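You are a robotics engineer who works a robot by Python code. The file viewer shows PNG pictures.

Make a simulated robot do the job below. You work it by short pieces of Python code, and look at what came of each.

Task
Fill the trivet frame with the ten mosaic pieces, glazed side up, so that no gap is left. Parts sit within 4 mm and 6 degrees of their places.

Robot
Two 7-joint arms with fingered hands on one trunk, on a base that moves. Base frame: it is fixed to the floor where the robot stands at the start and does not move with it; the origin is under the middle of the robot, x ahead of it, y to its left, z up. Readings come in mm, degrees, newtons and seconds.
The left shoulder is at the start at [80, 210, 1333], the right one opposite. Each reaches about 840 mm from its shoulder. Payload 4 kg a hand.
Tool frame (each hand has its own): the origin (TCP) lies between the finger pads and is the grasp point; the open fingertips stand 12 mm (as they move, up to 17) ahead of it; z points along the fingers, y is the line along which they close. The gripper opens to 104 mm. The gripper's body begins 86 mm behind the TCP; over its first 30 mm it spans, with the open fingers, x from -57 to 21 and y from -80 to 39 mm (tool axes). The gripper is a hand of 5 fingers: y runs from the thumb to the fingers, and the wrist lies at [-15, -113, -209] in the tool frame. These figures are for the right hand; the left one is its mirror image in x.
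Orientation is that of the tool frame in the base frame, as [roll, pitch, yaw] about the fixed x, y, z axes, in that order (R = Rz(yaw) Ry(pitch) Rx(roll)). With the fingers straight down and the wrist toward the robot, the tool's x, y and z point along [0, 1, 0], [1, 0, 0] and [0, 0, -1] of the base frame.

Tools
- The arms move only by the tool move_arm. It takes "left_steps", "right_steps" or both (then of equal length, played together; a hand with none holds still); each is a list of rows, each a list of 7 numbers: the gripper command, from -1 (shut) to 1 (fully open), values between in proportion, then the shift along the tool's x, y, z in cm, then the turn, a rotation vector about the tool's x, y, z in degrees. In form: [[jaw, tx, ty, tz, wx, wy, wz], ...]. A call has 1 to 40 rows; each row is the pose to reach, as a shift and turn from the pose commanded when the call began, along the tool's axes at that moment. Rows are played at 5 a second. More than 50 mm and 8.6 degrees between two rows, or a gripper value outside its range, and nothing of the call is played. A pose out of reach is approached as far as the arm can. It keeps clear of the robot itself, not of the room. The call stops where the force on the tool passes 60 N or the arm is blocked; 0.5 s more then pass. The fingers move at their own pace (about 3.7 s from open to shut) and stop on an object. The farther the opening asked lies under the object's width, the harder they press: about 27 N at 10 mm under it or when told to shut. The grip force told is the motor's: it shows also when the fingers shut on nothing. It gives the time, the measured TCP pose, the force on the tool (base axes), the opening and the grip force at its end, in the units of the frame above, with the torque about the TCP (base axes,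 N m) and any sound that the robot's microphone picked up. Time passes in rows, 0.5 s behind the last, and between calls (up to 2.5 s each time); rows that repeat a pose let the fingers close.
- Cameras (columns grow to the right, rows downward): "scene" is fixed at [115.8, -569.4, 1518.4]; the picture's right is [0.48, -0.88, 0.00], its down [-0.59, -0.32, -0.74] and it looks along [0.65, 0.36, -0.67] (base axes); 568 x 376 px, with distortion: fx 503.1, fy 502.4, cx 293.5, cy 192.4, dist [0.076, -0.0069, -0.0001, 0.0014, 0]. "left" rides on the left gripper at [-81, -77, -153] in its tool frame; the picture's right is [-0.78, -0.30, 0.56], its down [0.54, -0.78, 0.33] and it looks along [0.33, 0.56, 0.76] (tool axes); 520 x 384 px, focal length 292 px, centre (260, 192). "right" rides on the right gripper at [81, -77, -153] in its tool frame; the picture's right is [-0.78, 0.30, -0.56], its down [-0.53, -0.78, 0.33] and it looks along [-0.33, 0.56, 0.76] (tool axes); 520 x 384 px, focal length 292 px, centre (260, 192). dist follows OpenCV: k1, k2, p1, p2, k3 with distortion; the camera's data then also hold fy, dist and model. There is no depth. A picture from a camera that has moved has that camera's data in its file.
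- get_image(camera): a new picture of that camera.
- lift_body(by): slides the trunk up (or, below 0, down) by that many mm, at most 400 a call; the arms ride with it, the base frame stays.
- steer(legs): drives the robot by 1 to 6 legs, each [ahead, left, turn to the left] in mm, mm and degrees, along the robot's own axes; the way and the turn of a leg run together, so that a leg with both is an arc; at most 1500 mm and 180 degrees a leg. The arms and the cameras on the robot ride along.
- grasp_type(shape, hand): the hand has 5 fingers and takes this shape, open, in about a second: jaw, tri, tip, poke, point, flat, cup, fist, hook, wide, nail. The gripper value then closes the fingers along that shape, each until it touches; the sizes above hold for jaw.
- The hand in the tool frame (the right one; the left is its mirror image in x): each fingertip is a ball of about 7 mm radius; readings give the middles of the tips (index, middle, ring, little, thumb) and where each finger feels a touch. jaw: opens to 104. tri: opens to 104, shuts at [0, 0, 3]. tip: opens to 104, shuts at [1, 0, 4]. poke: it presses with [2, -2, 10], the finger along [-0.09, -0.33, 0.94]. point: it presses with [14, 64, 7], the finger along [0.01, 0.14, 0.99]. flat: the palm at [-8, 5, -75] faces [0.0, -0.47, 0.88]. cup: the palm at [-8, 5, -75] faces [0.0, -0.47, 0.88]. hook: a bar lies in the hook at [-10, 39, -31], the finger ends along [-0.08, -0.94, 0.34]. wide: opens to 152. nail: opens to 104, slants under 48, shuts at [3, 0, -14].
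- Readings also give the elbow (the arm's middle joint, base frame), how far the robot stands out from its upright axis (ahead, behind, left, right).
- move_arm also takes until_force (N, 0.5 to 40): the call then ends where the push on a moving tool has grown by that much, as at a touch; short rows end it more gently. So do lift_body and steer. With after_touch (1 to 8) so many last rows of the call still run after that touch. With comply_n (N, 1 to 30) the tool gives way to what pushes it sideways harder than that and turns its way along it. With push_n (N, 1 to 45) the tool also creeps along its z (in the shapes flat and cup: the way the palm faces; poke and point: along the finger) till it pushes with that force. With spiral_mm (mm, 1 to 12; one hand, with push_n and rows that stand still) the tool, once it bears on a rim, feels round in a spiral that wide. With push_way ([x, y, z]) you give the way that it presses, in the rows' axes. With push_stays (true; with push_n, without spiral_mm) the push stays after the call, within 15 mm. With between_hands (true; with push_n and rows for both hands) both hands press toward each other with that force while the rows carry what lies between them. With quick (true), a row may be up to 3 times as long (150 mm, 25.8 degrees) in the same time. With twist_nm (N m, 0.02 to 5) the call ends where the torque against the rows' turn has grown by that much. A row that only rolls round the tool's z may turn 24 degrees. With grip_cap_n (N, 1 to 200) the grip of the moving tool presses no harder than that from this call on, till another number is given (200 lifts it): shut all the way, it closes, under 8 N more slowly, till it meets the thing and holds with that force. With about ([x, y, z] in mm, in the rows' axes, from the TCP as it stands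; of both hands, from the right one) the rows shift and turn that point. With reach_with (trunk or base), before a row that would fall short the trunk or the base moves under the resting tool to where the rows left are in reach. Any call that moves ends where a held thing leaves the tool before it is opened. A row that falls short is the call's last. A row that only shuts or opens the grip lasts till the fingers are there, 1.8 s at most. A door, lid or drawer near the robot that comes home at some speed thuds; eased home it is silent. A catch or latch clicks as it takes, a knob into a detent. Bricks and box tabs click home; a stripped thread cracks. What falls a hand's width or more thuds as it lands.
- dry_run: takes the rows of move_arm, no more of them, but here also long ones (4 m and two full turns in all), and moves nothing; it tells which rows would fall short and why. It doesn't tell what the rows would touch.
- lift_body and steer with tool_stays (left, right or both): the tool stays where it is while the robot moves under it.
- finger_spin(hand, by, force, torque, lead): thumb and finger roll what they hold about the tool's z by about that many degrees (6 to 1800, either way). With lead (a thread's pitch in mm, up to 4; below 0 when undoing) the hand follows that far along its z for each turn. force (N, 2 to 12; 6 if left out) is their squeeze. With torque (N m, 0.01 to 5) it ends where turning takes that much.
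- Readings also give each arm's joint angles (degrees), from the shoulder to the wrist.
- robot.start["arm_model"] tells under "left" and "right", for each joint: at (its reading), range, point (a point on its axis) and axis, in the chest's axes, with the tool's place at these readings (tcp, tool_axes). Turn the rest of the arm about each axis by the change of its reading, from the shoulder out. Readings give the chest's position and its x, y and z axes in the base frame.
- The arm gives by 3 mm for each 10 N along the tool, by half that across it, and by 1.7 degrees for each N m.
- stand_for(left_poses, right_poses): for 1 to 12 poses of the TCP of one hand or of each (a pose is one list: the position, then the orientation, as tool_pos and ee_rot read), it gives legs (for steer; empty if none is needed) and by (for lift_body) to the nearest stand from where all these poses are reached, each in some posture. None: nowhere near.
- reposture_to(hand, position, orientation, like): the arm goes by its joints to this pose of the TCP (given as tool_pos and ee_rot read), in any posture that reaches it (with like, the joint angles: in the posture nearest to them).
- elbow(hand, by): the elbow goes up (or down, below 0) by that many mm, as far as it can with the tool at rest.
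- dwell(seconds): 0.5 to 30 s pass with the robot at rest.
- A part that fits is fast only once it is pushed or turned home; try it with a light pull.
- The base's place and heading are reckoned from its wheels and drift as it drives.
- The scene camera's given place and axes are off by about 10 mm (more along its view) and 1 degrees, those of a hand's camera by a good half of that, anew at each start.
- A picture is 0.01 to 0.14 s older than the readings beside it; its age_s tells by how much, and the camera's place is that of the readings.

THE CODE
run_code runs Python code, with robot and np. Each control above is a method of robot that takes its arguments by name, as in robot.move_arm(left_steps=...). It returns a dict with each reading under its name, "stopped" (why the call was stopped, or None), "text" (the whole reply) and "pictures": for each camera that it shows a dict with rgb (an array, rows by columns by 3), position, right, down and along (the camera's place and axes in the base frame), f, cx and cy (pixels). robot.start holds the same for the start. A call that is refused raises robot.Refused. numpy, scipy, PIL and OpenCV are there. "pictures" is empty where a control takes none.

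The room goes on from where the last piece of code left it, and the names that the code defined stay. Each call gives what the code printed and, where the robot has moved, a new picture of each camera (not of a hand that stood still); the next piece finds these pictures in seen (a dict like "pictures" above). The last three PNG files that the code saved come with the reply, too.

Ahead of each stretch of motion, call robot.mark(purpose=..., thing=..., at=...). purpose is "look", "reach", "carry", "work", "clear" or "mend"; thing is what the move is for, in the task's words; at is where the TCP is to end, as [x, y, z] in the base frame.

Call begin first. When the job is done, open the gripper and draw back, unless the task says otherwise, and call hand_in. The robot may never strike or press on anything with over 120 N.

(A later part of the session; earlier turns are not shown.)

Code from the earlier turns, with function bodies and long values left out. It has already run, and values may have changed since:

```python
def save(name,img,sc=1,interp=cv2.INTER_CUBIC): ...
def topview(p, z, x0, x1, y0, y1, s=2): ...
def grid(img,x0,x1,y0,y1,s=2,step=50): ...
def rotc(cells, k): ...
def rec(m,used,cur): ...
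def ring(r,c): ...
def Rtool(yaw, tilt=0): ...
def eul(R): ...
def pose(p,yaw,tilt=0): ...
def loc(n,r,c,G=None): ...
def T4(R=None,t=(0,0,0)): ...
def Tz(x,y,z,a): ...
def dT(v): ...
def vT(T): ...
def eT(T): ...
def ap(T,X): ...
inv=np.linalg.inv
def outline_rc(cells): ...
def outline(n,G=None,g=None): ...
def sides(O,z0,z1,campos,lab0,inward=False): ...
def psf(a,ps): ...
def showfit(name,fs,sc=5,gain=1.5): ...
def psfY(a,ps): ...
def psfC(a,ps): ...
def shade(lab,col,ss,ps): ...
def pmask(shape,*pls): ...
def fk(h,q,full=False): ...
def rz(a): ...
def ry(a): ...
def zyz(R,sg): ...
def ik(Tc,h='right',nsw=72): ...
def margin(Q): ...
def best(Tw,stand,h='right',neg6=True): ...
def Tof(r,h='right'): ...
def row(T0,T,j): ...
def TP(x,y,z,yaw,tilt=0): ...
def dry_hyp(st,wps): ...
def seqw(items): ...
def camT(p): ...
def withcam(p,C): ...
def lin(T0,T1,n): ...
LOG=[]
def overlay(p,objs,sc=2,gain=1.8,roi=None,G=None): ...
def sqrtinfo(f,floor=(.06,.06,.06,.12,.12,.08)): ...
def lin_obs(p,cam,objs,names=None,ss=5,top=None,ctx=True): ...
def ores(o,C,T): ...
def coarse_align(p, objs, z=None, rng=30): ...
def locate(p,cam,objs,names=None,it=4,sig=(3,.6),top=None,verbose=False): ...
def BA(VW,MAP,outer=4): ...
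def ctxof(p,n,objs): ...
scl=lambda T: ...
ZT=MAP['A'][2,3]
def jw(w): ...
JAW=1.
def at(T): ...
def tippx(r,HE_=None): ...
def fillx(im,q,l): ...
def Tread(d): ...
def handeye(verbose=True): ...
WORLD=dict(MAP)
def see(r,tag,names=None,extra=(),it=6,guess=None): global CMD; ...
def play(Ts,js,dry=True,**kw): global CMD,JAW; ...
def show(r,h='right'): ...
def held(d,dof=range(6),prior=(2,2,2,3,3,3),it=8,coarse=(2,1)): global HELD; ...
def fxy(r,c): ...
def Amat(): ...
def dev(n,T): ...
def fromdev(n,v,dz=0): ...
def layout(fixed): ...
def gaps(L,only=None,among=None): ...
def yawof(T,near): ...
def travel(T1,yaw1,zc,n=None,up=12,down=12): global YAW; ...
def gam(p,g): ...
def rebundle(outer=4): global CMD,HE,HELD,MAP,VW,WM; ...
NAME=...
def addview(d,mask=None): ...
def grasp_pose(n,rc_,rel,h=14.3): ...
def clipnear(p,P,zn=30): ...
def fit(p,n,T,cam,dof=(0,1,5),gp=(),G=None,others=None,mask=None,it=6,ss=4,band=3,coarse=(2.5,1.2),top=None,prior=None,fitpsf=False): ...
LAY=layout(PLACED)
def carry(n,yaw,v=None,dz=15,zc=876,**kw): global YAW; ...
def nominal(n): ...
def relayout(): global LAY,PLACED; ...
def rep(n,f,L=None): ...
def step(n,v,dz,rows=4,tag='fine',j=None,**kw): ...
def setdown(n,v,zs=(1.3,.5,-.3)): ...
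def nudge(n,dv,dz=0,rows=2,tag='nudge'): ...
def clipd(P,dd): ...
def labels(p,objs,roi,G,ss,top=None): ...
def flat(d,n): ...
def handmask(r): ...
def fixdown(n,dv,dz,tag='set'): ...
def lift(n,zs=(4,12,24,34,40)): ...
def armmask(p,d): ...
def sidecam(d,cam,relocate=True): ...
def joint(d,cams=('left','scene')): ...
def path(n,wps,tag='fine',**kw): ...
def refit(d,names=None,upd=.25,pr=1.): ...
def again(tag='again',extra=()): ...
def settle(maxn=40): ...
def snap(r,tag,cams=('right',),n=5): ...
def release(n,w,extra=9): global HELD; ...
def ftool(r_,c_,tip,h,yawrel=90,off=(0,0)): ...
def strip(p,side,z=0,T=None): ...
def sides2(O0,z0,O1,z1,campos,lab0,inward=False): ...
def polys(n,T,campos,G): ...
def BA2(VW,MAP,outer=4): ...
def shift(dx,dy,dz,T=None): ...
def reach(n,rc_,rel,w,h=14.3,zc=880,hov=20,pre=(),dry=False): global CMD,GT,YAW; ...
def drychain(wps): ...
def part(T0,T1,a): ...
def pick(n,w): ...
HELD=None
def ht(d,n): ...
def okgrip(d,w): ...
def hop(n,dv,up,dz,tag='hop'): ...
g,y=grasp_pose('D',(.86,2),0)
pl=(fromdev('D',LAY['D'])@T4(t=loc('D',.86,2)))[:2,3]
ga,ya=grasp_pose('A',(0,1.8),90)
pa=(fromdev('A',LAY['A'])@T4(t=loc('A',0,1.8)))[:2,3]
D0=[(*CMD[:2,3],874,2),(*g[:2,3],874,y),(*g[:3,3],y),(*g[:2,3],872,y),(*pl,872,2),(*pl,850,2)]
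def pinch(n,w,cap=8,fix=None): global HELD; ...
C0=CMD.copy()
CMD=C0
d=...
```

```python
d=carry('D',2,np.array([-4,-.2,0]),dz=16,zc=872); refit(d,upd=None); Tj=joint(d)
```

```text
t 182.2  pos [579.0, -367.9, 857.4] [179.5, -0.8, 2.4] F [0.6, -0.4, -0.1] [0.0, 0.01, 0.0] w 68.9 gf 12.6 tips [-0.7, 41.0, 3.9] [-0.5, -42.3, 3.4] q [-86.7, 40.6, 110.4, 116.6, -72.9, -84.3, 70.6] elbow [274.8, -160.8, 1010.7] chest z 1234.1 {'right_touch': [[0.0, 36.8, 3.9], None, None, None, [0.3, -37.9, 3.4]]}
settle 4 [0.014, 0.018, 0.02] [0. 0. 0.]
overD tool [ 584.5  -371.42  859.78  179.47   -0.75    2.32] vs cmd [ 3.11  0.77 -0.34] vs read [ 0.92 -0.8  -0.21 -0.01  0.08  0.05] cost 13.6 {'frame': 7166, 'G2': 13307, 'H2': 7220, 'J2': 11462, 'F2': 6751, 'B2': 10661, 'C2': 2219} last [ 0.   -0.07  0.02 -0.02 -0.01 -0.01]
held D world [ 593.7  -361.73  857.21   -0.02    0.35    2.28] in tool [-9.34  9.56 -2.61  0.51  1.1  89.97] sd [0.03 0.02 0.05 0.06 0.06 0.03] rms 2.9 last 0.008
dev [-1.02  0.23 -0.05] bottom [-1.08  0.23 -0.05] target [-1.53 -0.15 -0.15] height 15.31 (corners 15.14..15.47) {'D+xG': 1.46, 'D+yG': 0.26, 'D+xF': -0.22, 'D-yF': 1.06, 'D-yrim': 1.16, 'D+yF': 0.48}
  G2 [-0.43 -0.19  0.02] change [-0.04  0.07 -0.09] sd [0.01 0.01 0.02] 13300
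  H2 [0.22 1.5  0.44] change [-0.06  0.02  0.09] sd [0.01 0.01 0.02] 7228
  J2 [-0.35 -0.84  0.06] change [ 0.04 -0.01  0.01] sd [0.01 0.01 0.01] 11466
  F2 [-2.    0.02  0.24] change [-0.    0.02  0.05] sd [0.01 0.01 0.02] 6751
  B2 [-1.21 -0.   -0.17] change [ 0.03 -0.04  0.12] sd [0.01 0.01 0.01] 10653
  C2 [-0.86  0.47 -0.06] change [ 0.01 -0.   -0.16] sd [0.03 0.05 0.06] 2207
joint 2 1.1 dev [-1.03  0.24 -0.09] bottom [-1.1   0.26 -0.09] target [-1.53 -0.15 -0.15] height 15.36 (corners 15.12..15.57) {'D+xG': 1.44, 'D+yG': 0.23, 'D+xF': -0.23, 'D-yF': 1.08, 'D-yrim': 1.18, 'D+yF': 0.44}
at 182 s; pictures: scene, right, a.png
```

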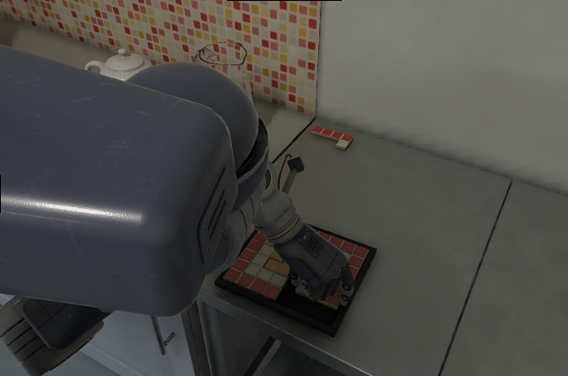

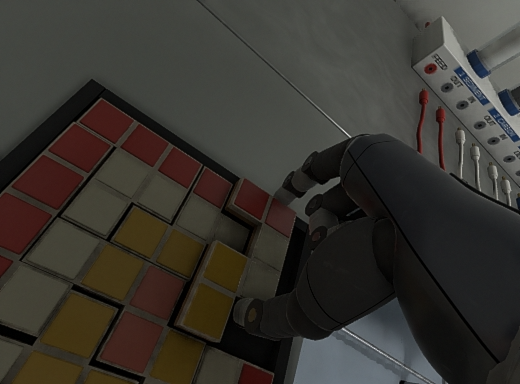

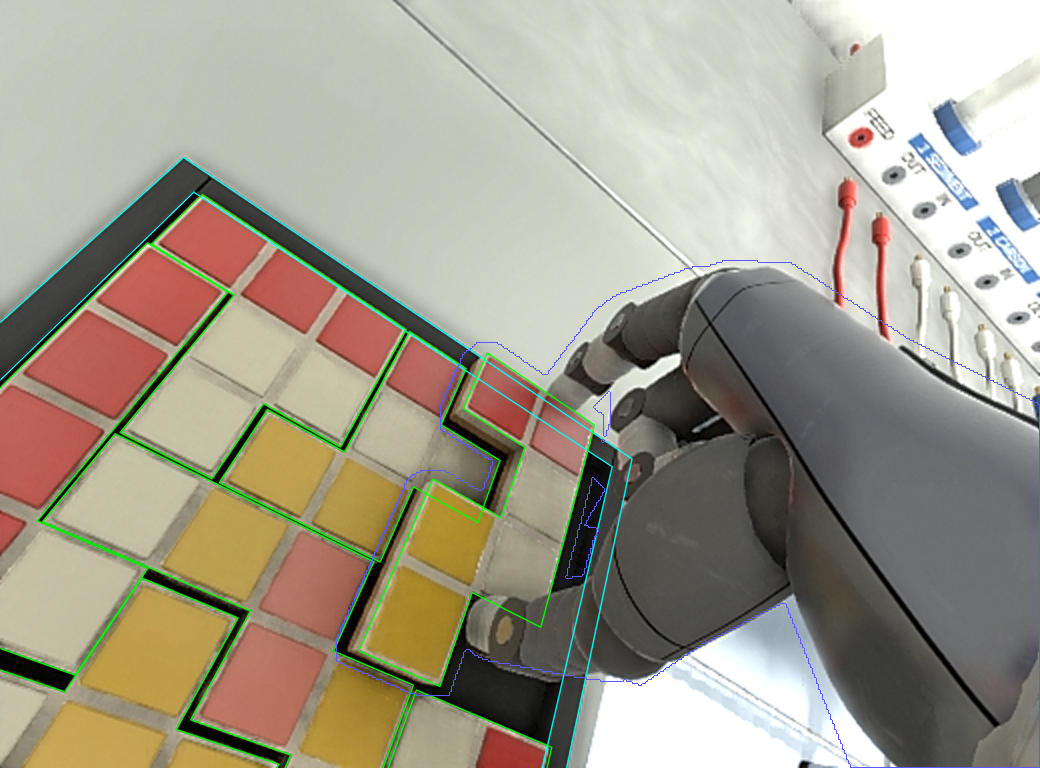

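```python
d=again(); refit(d,upd=0.)
d=path('D',[((-2.8,-.1,0),12.3,4)])
```

```text
settle 4 [0.027, 0.052, 0.029] [0. 0. 0.]
again116 tool [ 584.51 -371.42  859.78  179.48   -0.75    2.32] vs cmd [ 0.01 -0.    0.  ] vs read [ 0.93 -0.8  -0.21 -0.01  0.08  0.05] cost 13.4 {'frame': 7171, 'G2': 13323, 'H2': 7218, 'J2': 11467, 'F2': 6750, 'B2': 10665, 'C2': 2221} last [-0.02 -0.03  0.   -0.01  0.   -0.  ]
held D world [ 593.72 -361.73  857.21   -0.01    0.36    2.28] in tool [-9.34  9.56 -2.61  0.51  1.1  89.97] sd [0.03 0.02 0.05 0.06 0.06 0.03] rms 2.9 last 0.007
dev [-1.    0.23 -0.05] bottom [-1.07  0.22 -0.05] target [-1.53 -0.15 -0.15] height 15.31 (corners 15.14..15.47) {'D+xG': 1.45, 'D+yG': 0.26, 'D+xF': -0.23, 'D-yF': 1.06, 'D-yrim': 1.16, 'D+yF': 0.48}
  G2 [-0.42 -0.19  0.01] change [-0.02  0.07 -0.09] sd [0.01 0.01 0.02] 13322
   updated
  H2 [0.23 1.5  0.43] change [-0.05  0.01  0.08] sd [0.01 0.01 0.02] 7226
   updated
  J2 [-0.34 -0.84  0.07] change [ 0.04 -0.01  0.02] sd [0.01 0.   0.01] 11469
   updated
  F2 [-1.98  0.    0.26] change [ 0.01 -0.    0.07] sd [0.01 0.01 0.02] 6750
   updated
  B2 [-1.2  -0.   -0.17] change [ 0.03 -0.05  0.11] sd [0.01 0.01 0.01] 10654
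   updated
  C2 [-0.86  0.46 -0.07] change [ 0.02 -0.01 -0.17] sd [0.03 0.05 0.06] 2212
   updated
t 183.3  pos [576.8, -369.4, 855.2] [179.7, -1.1, 2.9] F [0.1, 0.6, 0.0] [-0.03, 0.0, 0.01] w 68.9 gf 12.8 tips [-0.7, 41.0, 3.9] [-0.5, -42.3, 3.4] q [-88.2, 40.6, 112.4, 117.0, -72.0, -83.1, 70.7] elbow [272.2, -160.0, 1010.7] chest z 1234.1 {'right_touch': [[-0.2, 36.7, 4.0], None, None, None, [-0.1, -37.7, 2.6]]}
settle 4 [0.025, 0.012, 0.014] [0. 0. 0.]
fineD117 tool [ 582.32 -372.51  856.3   179.64   -1.15    2.81] vs cmd [-0.4  -0.68 -0.41] vs read [ 0.93 -0.37  0.42 -0.07  0.15  0.03] cost 14.5 {'frame': 7198, 'G2': 14049, 'H2': 7231, 'J2': 11065, 'F2': 7197, 'B2': 11051, 'C2': 2207} last [ 0.02  0.02  0.    0.01 -0.    0.  ]
held D world [ 591.49 -362.75  853.84    0.16   -0.04    2.74] in tool [-9.32  9.59 -2.59  0.51  1.12 89.94] sd [0.02 0.02 0.05 0.06 0.06 0.03] rms 2.7 last 0.007
dev [-3.27 -0.7   0.42] bottom [-3.26 -0.67  0.42] target [-1.53 -0.13 -0.13] height 11.94 (corners 11.80..12.10) {'D+xG': 3.88, 'D+yG': 1.11, 'D+xF': 1.96, 'D-yF': 0.32, 'D-yrim': 0.11, 'D+yF': 1.25}
at 183 s; pictures: scene, right
```

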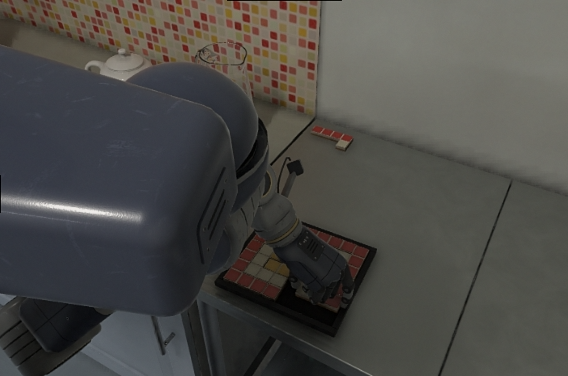

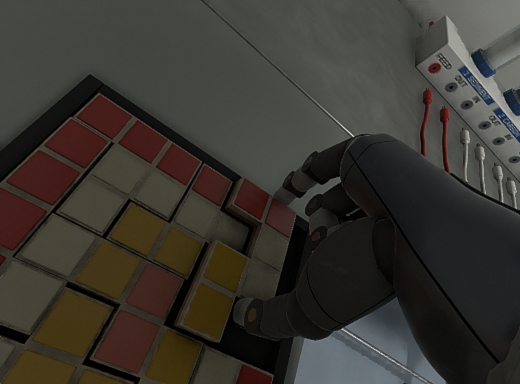

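```python
d=again()
d=path('D',[((-3,-.25,.1),11.6,2),((-3,-.25,.1),7.,4)],until_force=3); refit(d,upd=.2)
```

```text
settle 5 [0.043, 0.027, 0.016, 0.013] [0. 0. 0.]
again118 tool [ 582.32 -372.52  856.29  179.64   -1.16    2.81] vs cmd [ 0.   -0.   -0.01] vs read [ 0.94 -0.37  0.42 -0.07  0.15  0.03] cost 12.5 {'frame': 7199, 'G2': 14051, 'H2': 7231, 'J2': 11064, 'F2': 7201, 'B2': 11048, 'C2': 2207} last [ 0.01  0.    0.01  0.   -0.   -0.  ]
held D world [ 591.5  -362.75  853.84    0.16   -0.03    2.75] in tool [-9.32  9.6  -2.58  0.52  1.13 89.94] sd [0.02 0.02 0.05 0.06 0.06 0.03] rms 2.8 last 0.007
dev [-3.26 -0.7   0.42] bottom [-3.26 -0.67  0.42] target [-1.53 -0.13 -0.13] height 11.95 (corners 11.80..12.11) {'D+xG': 3.87, 'D+yG': 1.11, 'D+xF': 1.95, 'D-yF': 0.32, 'D-yrim': 0.11, 'D+yF': 1.25}
t 184.8  pos [578.3, -367.5, 848.9] [179.5, -1.1, 2.4] F [-0.3, -0.2, -0.8] [-0.03, 0.05, 0.0] w 68.8 gf 12.8 tips [-0.7, 41.0, 3.9] [0.3, -42.5, 3.2] q [-88.4, 40.6, 113.0, 116.1, -72.0, -82.7, 71.9] elbow [272.2, -160.0, 1010.7] chest z 1234.1 {'right_touch': [[0.4, 37.9, 4.5], None, None, None, [1.1, -38.0, 3.2]]}
settle 4 [0.02, 0.02, 0.019] [0. 0. 0.]
fineD119 tool [ 581.95 -372.04  851.14  179.59   -1.14    2.31] vs cmd [-0.56 -0.04 -0.24] vs read [ 0.31  0.78 -0.5   0.03  0.2   0.01] cost 12.5 {'frame': 7298, 'G2': 14594, 'H2': 7305, 'J2': 11464, 'F2': 7280, 'B2': 11583, 'C2': 2241} last [-0.02  0.04 -0.01  0.01  0.01  0.  ]
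held D world [ 591.6  -362.53  848.5    -0.25   -0.24    1.73] in tool [-9.13  9.97 -2.77  0.15  0.91 89.42] sd [0.03 0.03 0.06 0.06 0.06 0.03] rms 2.9 last 0.008
dev [-3.15 -0.48 -0.6 ] bottom [-3.1  -0.53 -0.6 ] target [-1.53 -0.13 -0.13] height 6.60 (corners 6.37..6.90) {'D+xG': 2.93, 'D+yG': 1.15, 'D+xF': 1.49, 'D-yF': 0.08, 'D-yrim': 0.17, 'D+yF': 1.19}
  G2 [-0.4  -0.2   0.05] change [ 0.02 -0.01  0.04] sd [0.01 0.01 0.01] 14603
  H2 [0.21 1.49 0.39] change [-0.02 -0.01 -0.04] sd [0.01 0.01 0.02] 7303
  J2 [-0.32 -0.83  0.06] change [ 0.02  0.02 -0.01] sd [0.01 0.01 0.01] 11442
  F2 [-1.96  0.    0.29] change [ 0.03 -0.    0.03] sd [0.01 0.01 0.02] 7284
  B2 [-1.2   0.01 -0.17] change [ 0.    0.02 -0.01] sd [0.01 0.01 0.01] 11588
  C2 [-0.63  0.46 -0.06] change [0.22 0.   0.01] sd [0.02 0.05 0.05] 2253
   updated
at 185 s; pictures: scene, right
```

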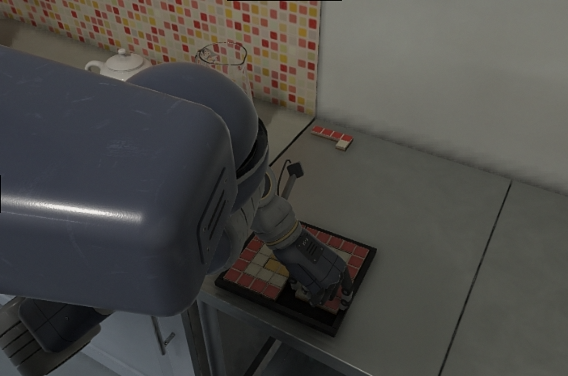

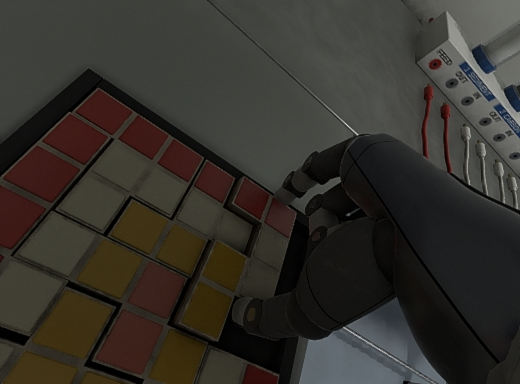

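```python
import inspect
d=again(extra=('left','scene'))
save('a.png',d['right']['rgb'],2); save('b.png',d['left']['rgb'],2); save('c.png',d['scene']['rgb'],2)
for n in 'GHIJFBCE': print(n, np.round(dev(n,WORLD[n+'2']),2))
print(LAY)
```

```text
settle 4 [0.034, 0.03, 0.013] [0. 0. 0.]
again120 tool [ 581.95 -372.03  851.15  179.57   -1.13    2.31] vs cmd [-0.    0.01  0.01] vs read [ 0.3   0.77 -0.51  0.01  0.19  0.02] cost 13.4 {'frame': 7291, 'G2': 14548, 'H2': 7307, 'J2': 11459, 'F2': 7206, 'B2': 11585, 'C2': 2264} last [-0.03  0.03 -0.01  0.01  0.01  0.01]
held D world [ 591.6  -362.51  848.52   -0.25   -0.22    1.72] in tool [-9.14  9.98 -2.76  0.17  0.92 89.42] sd [0.03 0.03 0.06 0.06 0.06 0.03] rms 3.0 last 0.007
dev [-3.15 -0.47 -0.61] bottom [-3.1  -0.52 -0.61] target [-1.53 -0.13 -0.13] height 6.62 (corners 6.39..6.92) {'D+xG': 2.93, 'D+yG': 1.14, 'D+xF': 1.49, 'D-yF': 0.09, 'D-yrim': 0.18, 'D+yF': 1.17}
G [-0.42 -0.19  0.01]
H [0.23 1.5  0.43]
I [0.12 0.61 0.48]
J [-0.34 -0.84  0.07]
F [-1.98  0.    0.26]
B [-1.2  -0.   -0.17]
C [-0.63  0.46 -0.06]
E [0.28 0.61 0.19]
{'A': array([-0.93,  0.28,  0.  ]), 'B': array([-1.2 , -0.  , -0.17]), 'C': array([-0.63,  0.46, -0.06]), 'D': array([-1.53, -0.13, -0.13]), 'E': array([0.28, 0.61, 0.19]), 'F': array([-1.98,  0.  ,  0.26]), 'G': array([-0.42, -0.19,  0.01]), 'H': array([0.23, 1.5 , 0.43]), 'I': array([0.12, 0.61, 0.48]), 'J': array([-0.34, -0.84,  0.07])}
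at 185 s; pictures: a.png, b.png, c.png
```

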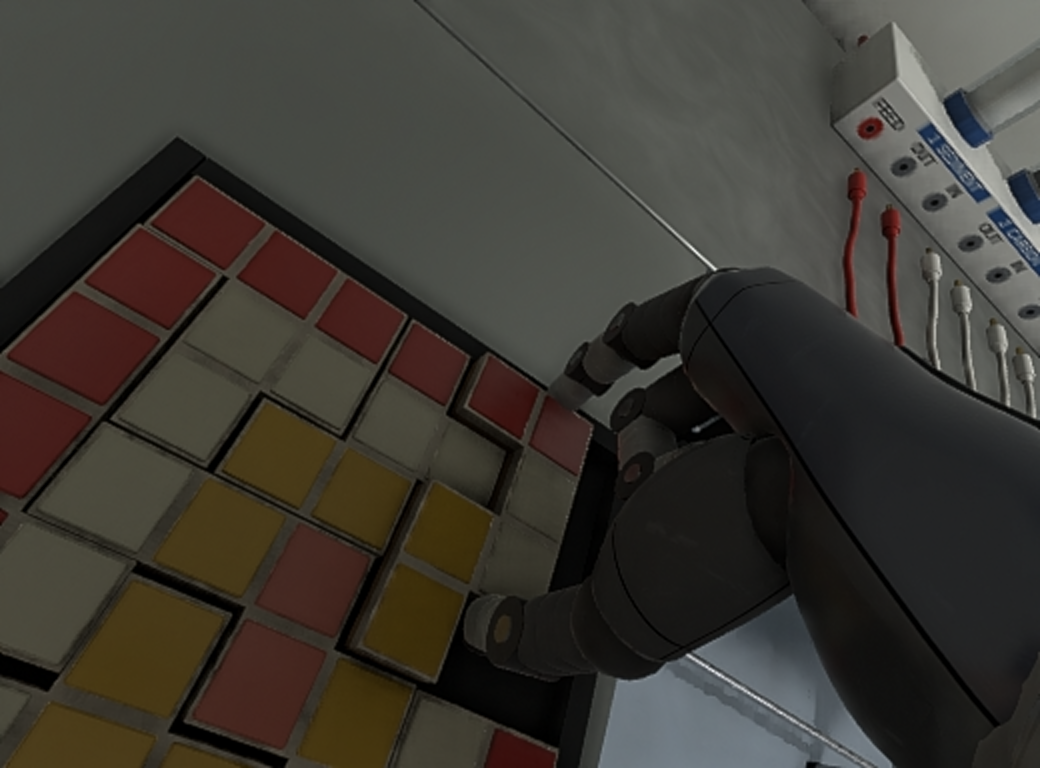

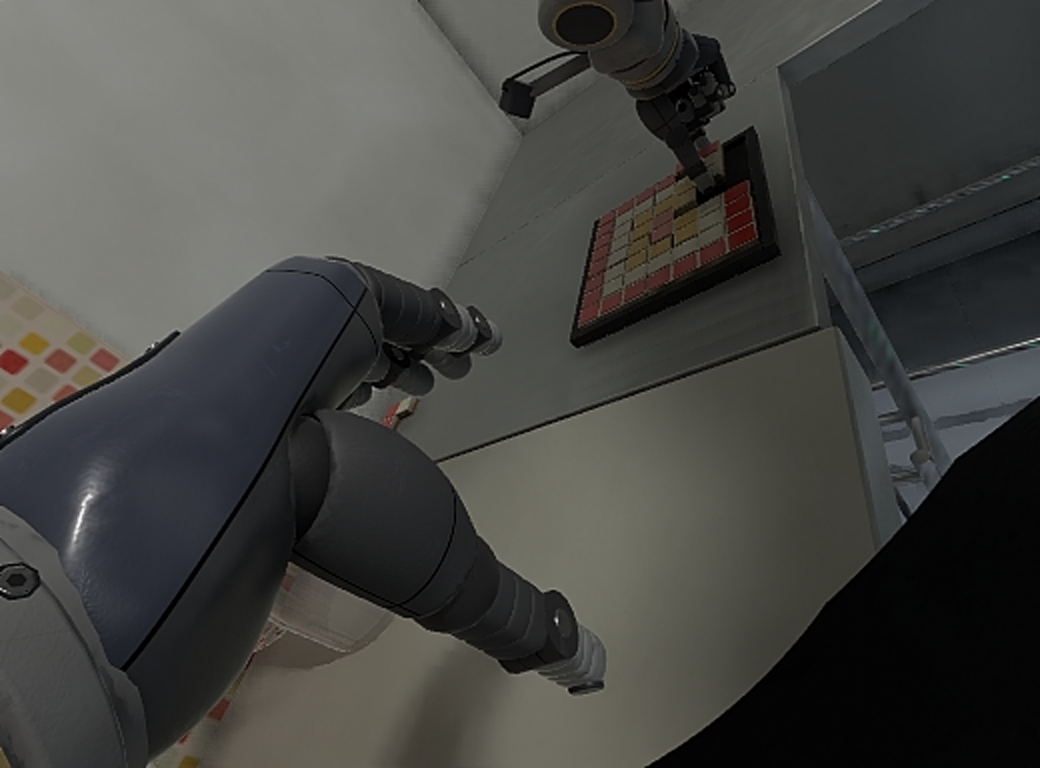

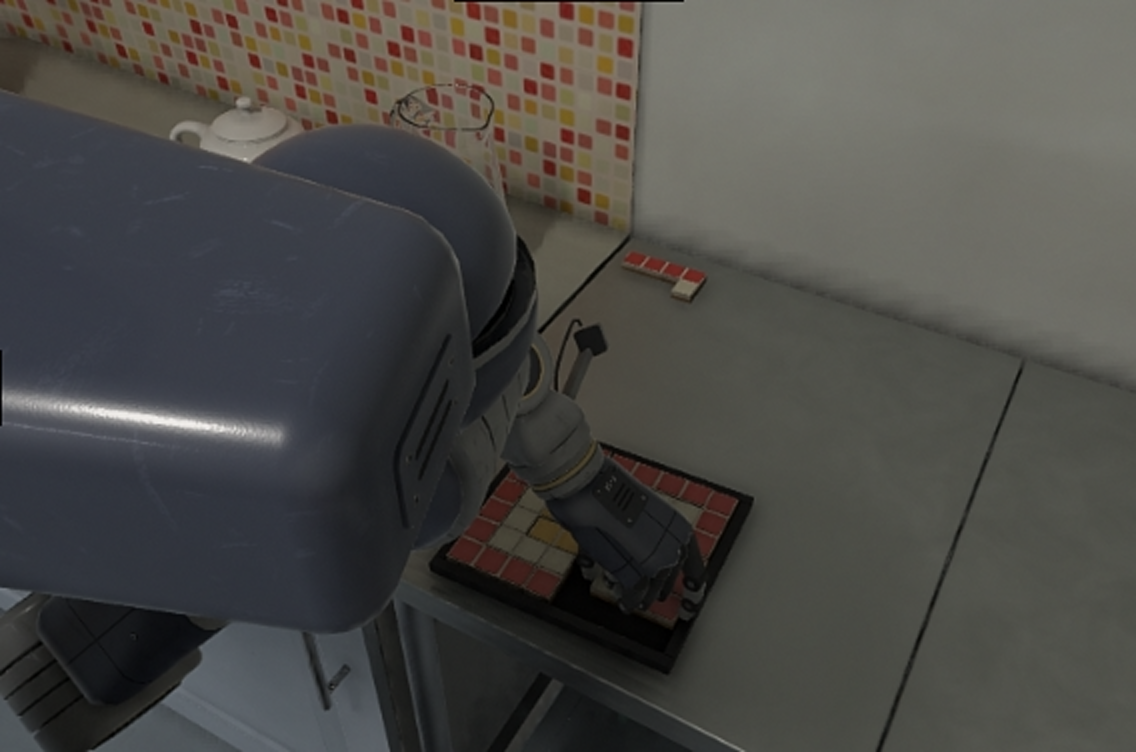

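```python
robot.mark(purpose='carry',thing=NAME['D'],at=at(shift(3.2,0.1,0)))
d=nudge('D',(3.2,0.15,0.4),dz=0,rows=3)
refit(d,upd=None)
save('a.png',overlay(d['q'],{**WORLD,'Dh':d['f']['T']},3,gain=2.5,roi=(0,60,360,384)))
```

```text
t 185.8  pos [579.9, -369.8, 849.4] [179.6, -1.1, 2.9] F [-0.3, -0.6, -0.7] [0.0, 0.04, 0.01] w 68.8 gf 13.1 tips [-0.7, 41.0, 3.9] [-0.8, -43.5, 3.3] q [-88.0, 40.3, 112.7, 115.8, -71.9, -82.6, 71.4] elbow [270.7, -161.9, 1008.8] chest z 1234.1 {'right_touch': [[-0.2, 37.4, 4.1], None, None, None, [-1.0, -38.9, 2.2]]}
settle 5 [0.013, 0.031, 0.027, 0.038] [0. 0. 0.]
nudgeD121 tool [ 584.72 -372.25  851.39  179.59   -0.94    2.78] vs cmd [-0.48 -0.44  0.24] vs read [ 1.61 -0.35 -0.41  0.01 -0.06  0.08] cost 39.3 {'frame': 7303, 'G2': 13987, 'H2': 7331, 'J2': 12134, 'F2': 6625, 'B2': 11342, 'C2': 2070} last [ 0.05  0.01  0.03 -0.01  0.01 -0.01]
held D world [ 594.07 -362.57  848.88   -0.1    -0.05    2.55] in tool [-9.23  9.77 -2.61  0.31  0.89 89.78] sd [0.03 0.03 0.05 0.06 0.05 0.03] rms 3.0 last 0.007
dev [-0.68 -0.63  0.22] bottom [-0.67 -0.65  0.22] target [-1.53 -0.13 -0.13] height 6.98 (corners 6.89..7.07) {'D+xG': 1.19, 'D+yG': 1.18, 'D+xF': -0.53, 'D-yF': 0.32, 'D-yrim': 0.21, 'D+yF': 1.31}
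  G2 [ 0.12 -0.14  0.01] change [ 0.54  0.05 -0.  ] sd [0.01 0.01 0.01] 14141
  H2 [0.74 1.52 0.37] change [ 0.51  0.02 -0.06] sd [0.01 0.01 0.02] 7327
  J2 [ 0.12 -0.85 -0.06] change [ 0.47 -0.01 -0.13] sd [0.01 0.01 0.01] 11974
  F2 [-1.51  0.01  0.25] change [ 0.47  0.01 -0.01] sd [0.01 0.01 0.02] 6753
  B2 [-0.81  0.01 -0.21] change [ 0.4   0.02 -0.04] sd [0.01 0.01 0.01] 11383
  C2 [-0.21  0.5  -0.16] change [ 0.42  0.04 -0.1 ] sd [0.02 0.04 0.05] 2090
at 186 s; pictures: scene, a.png
```

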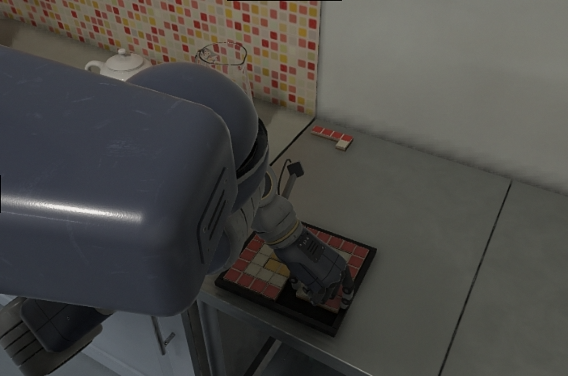

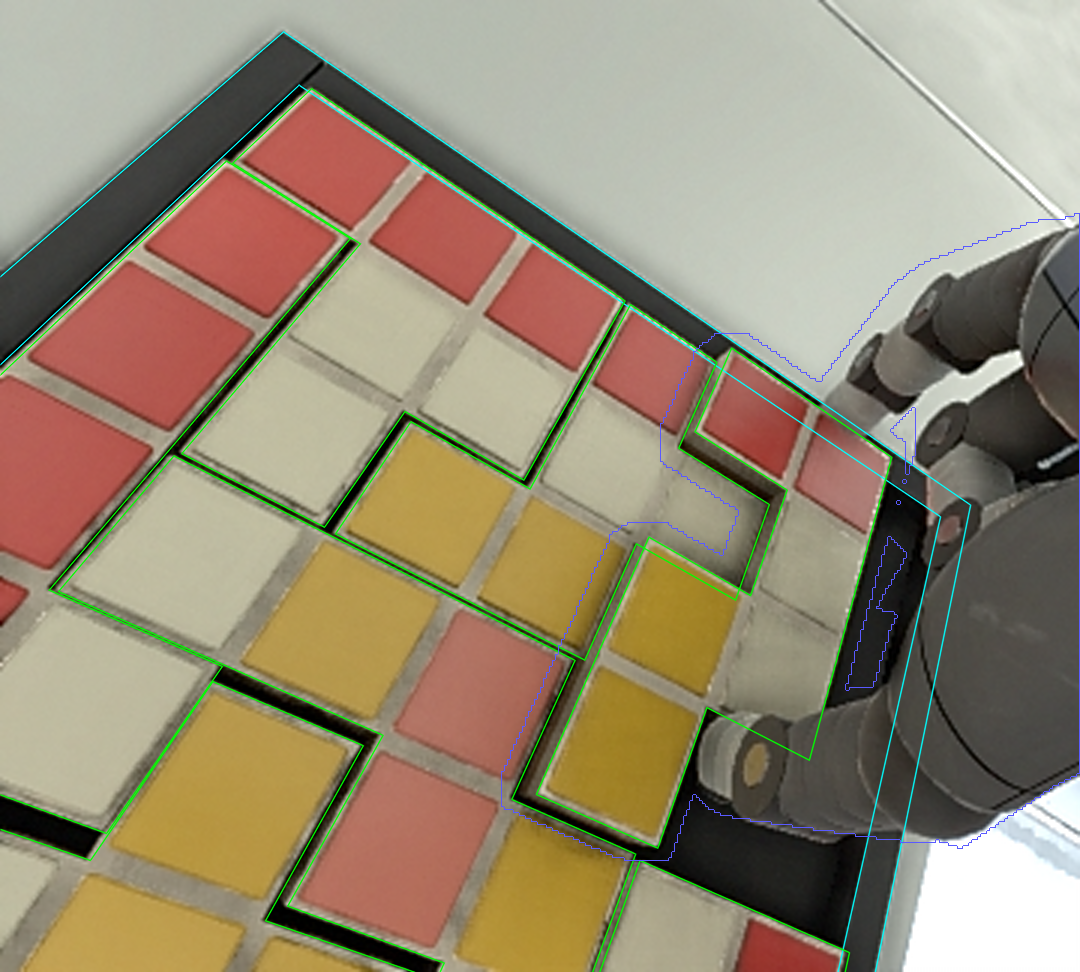

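```python
for names in (['frame'],['G2','H2','J2','C2'],['frame','G2','H2','J2','C2']):
    d=see(LOG[-1]['r'],'chk'+str(len(LOG)),names=names,it=12,guess=CMD); f=held(d,coarse=(1.2,)); rep('D',f); refit(d,upd=None)
```

```text
settle 4 [0.015, 0.025, 0.055] [0. 0. 0.]
chk122 tool [ 584.26 -372.25  851.22  179.45   -1.04    2.85] vs cmd [-0.47  0.   -0.17] vs read [ 1.15 -0.37 -0.24 -0.13  0.04  0.01] cost 0.4 {'frame': 7284} last [ 0.04  0.04  0.01  0.01 -0.01  0.  ]
held D world [ 593.51 -362.67  848.48   -0.43   -0.01    2.69] in tool [-9.14  9.67 -2.83  0.12  1.03 89.85] sd [0.03 0.03 0.06 0.06 0.06 0.03] rms 3.0 last 0.002
dev [-1.25 -0.71  0.36] bottom [-1.24 -0.79  0.36] target [-1.53 -0.13 -0.13] height 6.58 (corners 6.18..6.92) {'D+xG': 1.83, 'D+yG': 1.26, 'D+xF': -0.02, 'D-yF': 0.2, 'D-yrim': 0.02, 'D+yF': 1.4}
  G2 [-0.42 -0.07  0.05] change [0.01 0.12 0.04] sd [0.01 0.01 0.01] 14195
  H2 [0.2  1.61 0.42] change [-0.03  0.11 -0.01] sd [0.01 0.01 0.02] 7328
  J2 [-0.36 -0.71  0.04] change [-0.02  0.14 -0.03] sd [0.01 0.   0.01] 11976
  F2 [-1.96  0.12  0.35] change [0.03 0.12 0.09] sd [0.01 0.01 0.02] 6780
  B2 [-1.24  0.1  -0.19] change [-0.04  0.1  -0.02] sd [0.01 0.01 0.01] 11378
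  C2 [-0.7   0.56 -0.09] change [-0.07  0.1  -0.03] sd [0.02 0.04 0.05] 2082
settle 4 [0.016, 0.018, 0.028] [0. 0. 0.]
chk123 tool [ 584.28 -372.34  851.28  179.5    -1.03    2.83] vs cmd [ 0.03 -0.09  0.06] vs read [ 1.17 -0.28 -0.3  -0.08  0.03  0.03] cost 12.3 {'G2': 14186, 'H2': 7332, 'J2': 11980, 'C2': 2089} last [ 0.02 -0.04  0.03 -0.01 -0.01 -0.  ]
held D world [ 593.54 -362.77  848.55   -0.4    -0.01    2.68] in tool [-9.13  9.67 -2.82  0.1   1.02 89.86] sd [0.03 0.03 0.06 0.06 0.06 0.03] rms 2.9 last 0.007
dev [-1.22 -0.8   0.35] bottom [-1.22 -0.87  0.35] target [-1.53 -0.13 -0.13] height 6.65 (corners 6.28..6.97) {'D+xG': 1.8, 'D+yG': 1.35, 'D+xF': -0.04, 'D-yF': 0.11, 'D-yrim': -0.07, 'D+yF': 1.49}
  G2 [-0.37 -0.18  0.03] change [0.05 0.01 0.02] sd [0.01 0.01 0.01] 14200
  H2 [0.24 1.5  0.4 ] change [ 0.01 -0.   -0.03] sd [0.01 0.01 0.02] 7328
  J2 [-0.33 -0.85  0.05] change [ 0.01 -0.01 -0.02] sd [0.01 0.   0.01] 11979
  F2 [-1.94 -0.04  0.33] change [ 0.04 -0.04  0.07] sd [0.01 0.01 0.02] 6801
  B2 [-1.21 -0.03 -0.17] change [-0.   -0.02 -0.01] sd [0.01 0.01 0.01] 11371
  C2 [-0.72  0.47 -0.11] change [-0.08  0.   -0.05] sd [0.02 0.04 0.05] 2081
settle 4 [0.026, 0.024, 0.019] [0. 0. 0.]
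chk124 tool [ 584.29 -372.36  851.21  179.53   -1.05    2.84] vs cmd [ 0.01 -0.02 -0.07] vs read [ 1.17 -0.26 -0.23 -0.05  0.05  0.02] cost 12.2 {'frame': 7290, 'G2': 14189, 'H2': 7332, 'J2': 11986, 'C2': 2089} last [ 0.01  0.02  0.01  0.01 -0.    0.  ]
held D world [ 593.55 -362.77  848.5    -0.36   -0.03    2.68] in tool [-9.14  9.67 -2.81  0.11  1.02 89.85] sd [0.03 0.03 0.06 0.06 0.06 0.03] rms 2.9 last 0.004
dev [-1.21 -0.81  0.35] bottom [-1.2  -0.88  0.35] target [-1.53 -0.13 -0.13] height 6.60 (corners 6.27..6.89) {'D+xG': 1.79, 'D+yG': 1.35, 'D+xF': -0.05, 'D-yF': 0.11, 'D-yrim': -0.07, 'D+yF': 1.49}
  G2 [-0.37 -0.19  0.05] change [0.05 0.   0.04] sd [0.01 0.01 0.01] 14203
  H2 [0.23 1.5  0.41] change [ 0.    0.   -0.02] sd [0.01 0.01 0.02] 7329
  J2 [-0.33 -0.84  0.06] change [ 0.01  0.01 -0.01] sd [0.01 0.   0.01] 11982
  F2 [-1.93 -0.03  0.34] change [ 0.06 -0.03  0.08] sd [0.01 0.01 0.02] 6799
  B2 [-1.2  -0.   -0.17] change [ 0.  0. -0.] sd [0.01 0.01 0.01] 11379
  C2 [-0.72  0.46 -0.1 ] change [-0.08 -0.01 -0.04] sd [0.02 0.04 0.05] 2080
at 186 s; pictures: none, as the robot has not moved
```

```python
robot.mark(purpose='carry',thing=NAME['D'],at=at(shift(1.7,0.3,0)))
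P=(CMD@HELD[1])[:3,3]; Dm=T4(t=P+WORLD['frame'][:3,:3]@[1.7,0.35,0])@Tz(0,0,0,-0.1)@T4(t=-P)
r=play(lin(CMD,Dm@CMD,3),JAW)
for i in range(2): d=see(r,'push'+str(len(LOG)),names=['frame','G2','H2','J2','C2'],it=12,guess=CMD)
f=held(d,coarse=(1.2,)); rep('D',f); refit(d,upd=.25,pr=3)
save('a.png',overlay(d['q'],{**WORLD,'Dh':d['f']['T']},3,gain=2.5,roi=(0,60,360,384)))
```

```text
t 186.7  pos [581.6, -367.0, 849.4] [179.6, -1.1, 2.9] F [0.5, 0.2, -1.3] [-0.01, 0.03, -0.06] w 68.8 gf 13.0 tips [-0.7, 41.0, 3.9] [-0.8, -43.5, 3.3] q [-87.4, 40.3, 111.9, 115.5, -72.1, -82.9, 71.5] elbow [274.9, -160.7, 1008.5] chest z 1234.1 {'right_touch': [[0.5, 36.5, 4.3], None, None, None, [-0.1, -38.2, 3.2]]}
settle 4 [0.013, 0.013, 0.013] [0. 0. 0.]
push125 tool [ 586.29 -370.94  851.43  179.57   -1.02    2.84] vs cmd [0.33 0.99 0.22] vs read [ 1.49 -0.07  0.37 -0.06  0.09 -0.04] cost 10.9 {'frame': 7347, 'G2': 13539, 'H2': 7783, 'J2': 12588, 'C2': 2165} last [ 0.02  0.03 -0.02  0.01 -0.    0.01]
settle 5 [0.074, 0.034, 0.039, 0.011] [0. 0. 0.]
push126 tool [ 586.3  -370.94  851.44  179.57   -1.02    2.85] vs cmd [ 0.01 -0.    0.01] vs read [ 1.5  -0.07  0.36 -0.06  0.09 -0.04] cost 11.0 {'frame': 7339, 'G2': 13530, 'H2': 7785, 'J2': 12586, 'C2': 2165} last [ 0.01  0.01 -0.01  0.   -0.   -0.  ]
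held D world [ 595.49 -361.26  848.85   -0.02    0.64    2.57] in tool [-9.23  9.62 -2.69  0.41  1.66 89.73] sd [0.02 0.02 0.05 0.05 0.05 0.03] rms 3.1 last 0.007
dev [0.79 0.62 0.24] bottom [0.67 0.62 0.24] target [-1.53 -0.13 -0.13] height 6.95 (corners 6.66..7.24) {'D+xG': -0.15, 'D+yG': -0.09, 'D+xF': -1.86, 'D-yF': 1.59, 'D-yrim': 1.48, 'D+yF': 0.04}
  G2 [-0.4  -0.13  0.  ] change [ 0.02  0.06 -0.01] sd [0.01 0.01 0.01] 13546
  H2 [0.24 1.47 0.42] change [ 0.01 -0.03 -0.01] sd [0.01 0.01 0.02] 7794
  J2 [-0.34 -0.85  0.1 ] change [ 0.01 -0.    0.03] sd [0.01 0.   0.01] 12586
  F2 [-0.38  0.15  0.19] change [ 1.6   0.15 -0.06] sd [0.01 0.02 0.03] 6617
   updated
  B2 [-1.08 -0.   -0.02] change [0.12 0.   0.15] sd [0.01 0.01 0.01] 11106
  C2 [-0.94  0.43  0.1 ] change [-0.31 -0.03  0.16] sd [0.03 0.05 0.06] 2165
   updated
at 187 s; pictures: scene, a.png
```

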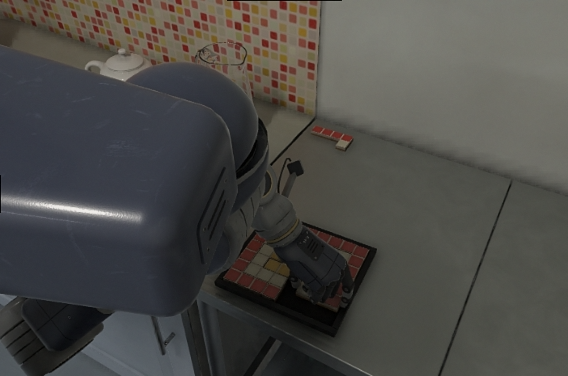

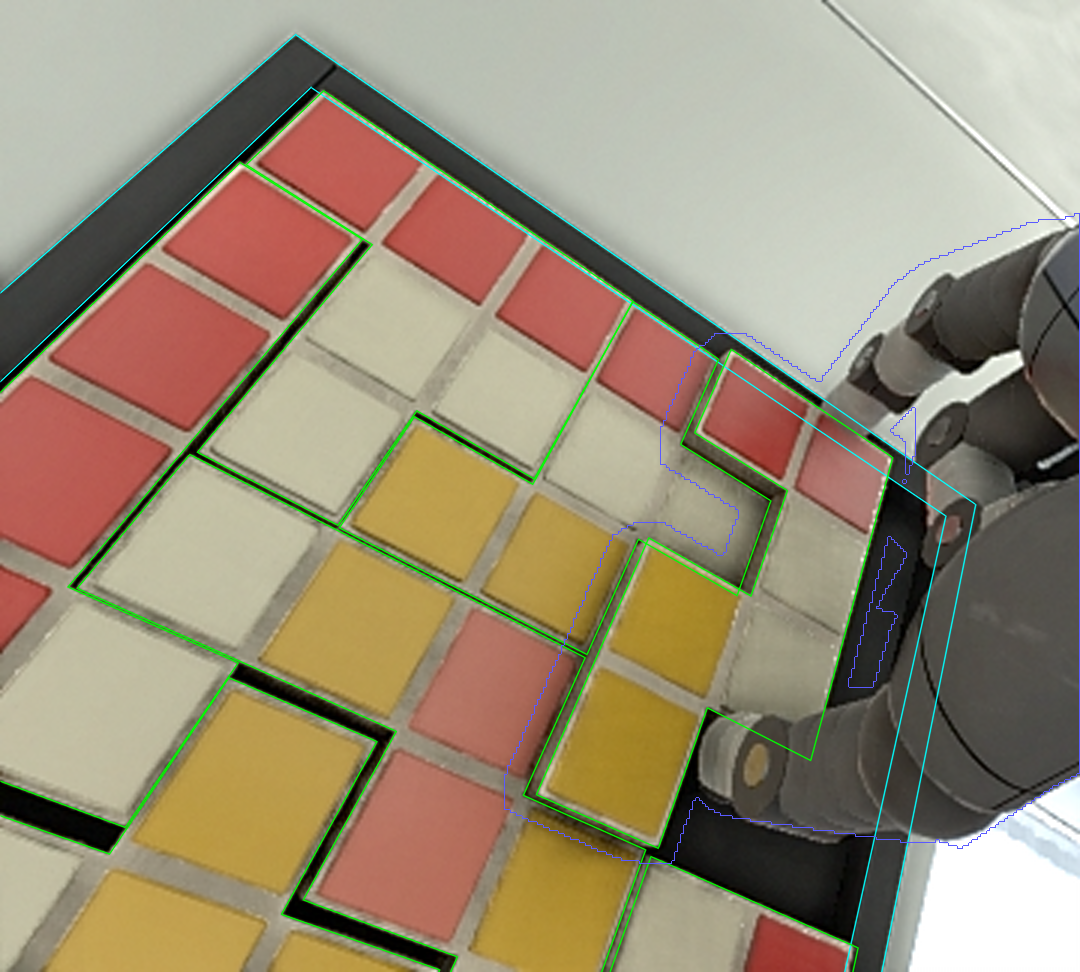

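```python
WORLD['C2']=fromdev('C',np.array([-0.75,0.46,-0.05])); relayout()
r=play(lin(CMD,shift(-0.15,-0.9,-0.2),2),JAW)
d=see(r,'push'+str(len(LOG)),names=['frame','G2','H2','J2','C2'],it=12,guess=CMD)
f=held(d,coarse=(1.2,)); rep('D',f)
```

```text
t 187.3  pos [581.9, -368.1, 849.5] [179.6, -1.1, 2.9] F [-0.1, -0.3, -0.7] [0.0, 0.04, 0.01] w 68.8 gf 12.8 tips [-0.7, 41.0, 3.9] [-0.8, -43.5, 3.3] q [-87.5, 40.2, 112.2, 115.5, -71.9, -82.7, 71.4] elbow [275.9, -161.9, 1009.0] chest z 1234.1 {'right_touch': [[0.1, 37.1, 4.3], None, None, None, [0.3, -38.2, 3.2]]}
settle 5 [0.022, 0.019, 0.014, 0.064] [0. 0. 0.]
push127 tool [ 586.05 -372.12  850.99  179.59   -1.09    2.86] vs cmd [-0.13 -0.27 -0.26] vs read [ 1.17 -0.    0.27 -0.02  0.12 -0.03] cost 13.4 {'frame': 7329, 'G2': 13768, 'H2': 7364, 'J2': 12447, 'C2': 2006} last [ 0.   -0.01  0.04 -0.   -0.   -0.01]
held D world [ 595.16 -362.47  848.36   -0.26    0.06    2.84] in tool [-9.2   9.53 -2.74  0.15  1.15 89.99] sd [0.03 0.03 0.06 0.06 0.05 0.03] rms 3.1 last 0.006
dev [ 0.41 -0.57  0.51] bottom [ 0.4  -0.62  0.51] target [-0.52 -0.07 -0.01] height 6.46 (corners 6.19..6.69) {'D+xG': 0.26, 'D+yG': 1.02, 'D+xF': -0.23, 'D-yF': 0.17, 'D-yrim': 0.12, 'D+yF': 1.33}
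at 187 s; pictures: scene
```

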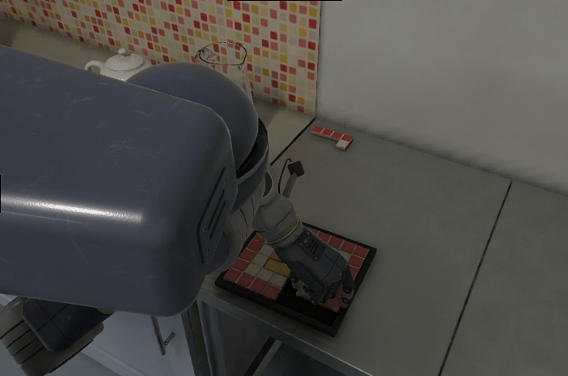

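```python
d=release('D',74,extra=6)
d['q']['mask']=d['right']['mask']; refit(d,upd=None)
save('b.png',d['left']['rgb'][20:220,240:440],4)
```

```text
t 188.6  pos [581.7, -368.1, 849.8] [179.6, -1.1, 2.9] F [0.3, 0.4, -1.3] [-0.02, 0.03, 0.01] w 78.1 gf 0.2 tips [-0.3, 46.8, 4.6] [0.0, -48.6, 3.3] q [-87.5, 40.2, 112.2, 115.6, -71.9, -82.7, 71.3] elbow [275.9, -161.9, 1009.0] chest z 1234.1 {'left_mean force': [0.04, -0.16, 0.02], 'right_mean force': [-0.29, -0.1, -0.16]}
settle 5 [0.039, 0.015, 0.015, 0.015] [0. 0. 0.]
relD128 tool [ 585.8  -372.09  851.11  179.6    -1.14    2.82] vs cmd [-0.25  0.03  0.13] vs read [ 1.12 -0.02  0.43 -0.01  0.17 -0.  ] cost 16.8 {'frame': 7431, 'G2': 13567, 'H2': 7361, 'J2': 12381, 'F2': 6486, 'B2': 11259, 'C2': 2025} last [ 0.02  0.02 -0.01  0.   -0.    0.  ]
held D world [ 593.71 -362.84  841.43   -0.14    0.23    3.09] in tool [-8.91  8.16 -9.78  0.26  1.37 90.28] sd [0.03 0.03 0.06 0.05 0.05 0.02] rms 3.0 last 0.002
dev [-1.05 -0.89  0.77] bottom [-1.1  -0.91  0.77] target [-0.52 -0.07 -0.01] height -0.47 (corners -0.69..-0.26) {'D+xG': 1.89, 'D+yG': 1.2, 'D+xF': 1.06, 'D-yF': -0.12, 'D-yrim': -0.29, 'D+yF': 1.51}
flat 3.03 dev [-0.85 -0.68  0.74] bottom [-0.85 -0.68  0.74] target [-0.52 -0.07 -0.01] height 0.00 (corners 0.00..0.00) {'D+xG': 1.63, 'D+yG': 0.99, 'D+xF': 0.84, 'D-yF': 0.11, 'D-yrim': -0.04, 'D+yF': 1.29}
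  G2 [-0.42 -0.15  0.04] change [0.   0.04 0.03] sd [0.01 0.01 0.01] 14394
  H2 [0.18 1.44 0.33] change [-0.05 -0.06 -0.1 ] sd [0.01 0.01 0.02] 7364
  J2 [-0.38 -0.87  0.04] change [-0.03 -0.02 -0.04] sd [0.01 0.01 0.01] 12382
  F2 [-0.24  0.15  0.26] change [0.14 0.   0.07] sd [0.01 0.01 0.02] 8493
  B2 [-1.01  0.    0.09] change [0.2  0.01 0.26] sd [0.01 0.01 0.01] 11267
  C2 [-0.84  0.41 -0.08] change [-0.09 -0.05 -0.03] sd [0.02 0.04 0.04] 2026
  D2 [-0.86 -0.69  0.73] change [-0.01 -0.   -0.01] sd [0.01 0.01 0.02] 8776
at 189 s; pictures: scene, right, a.png, b.png
```

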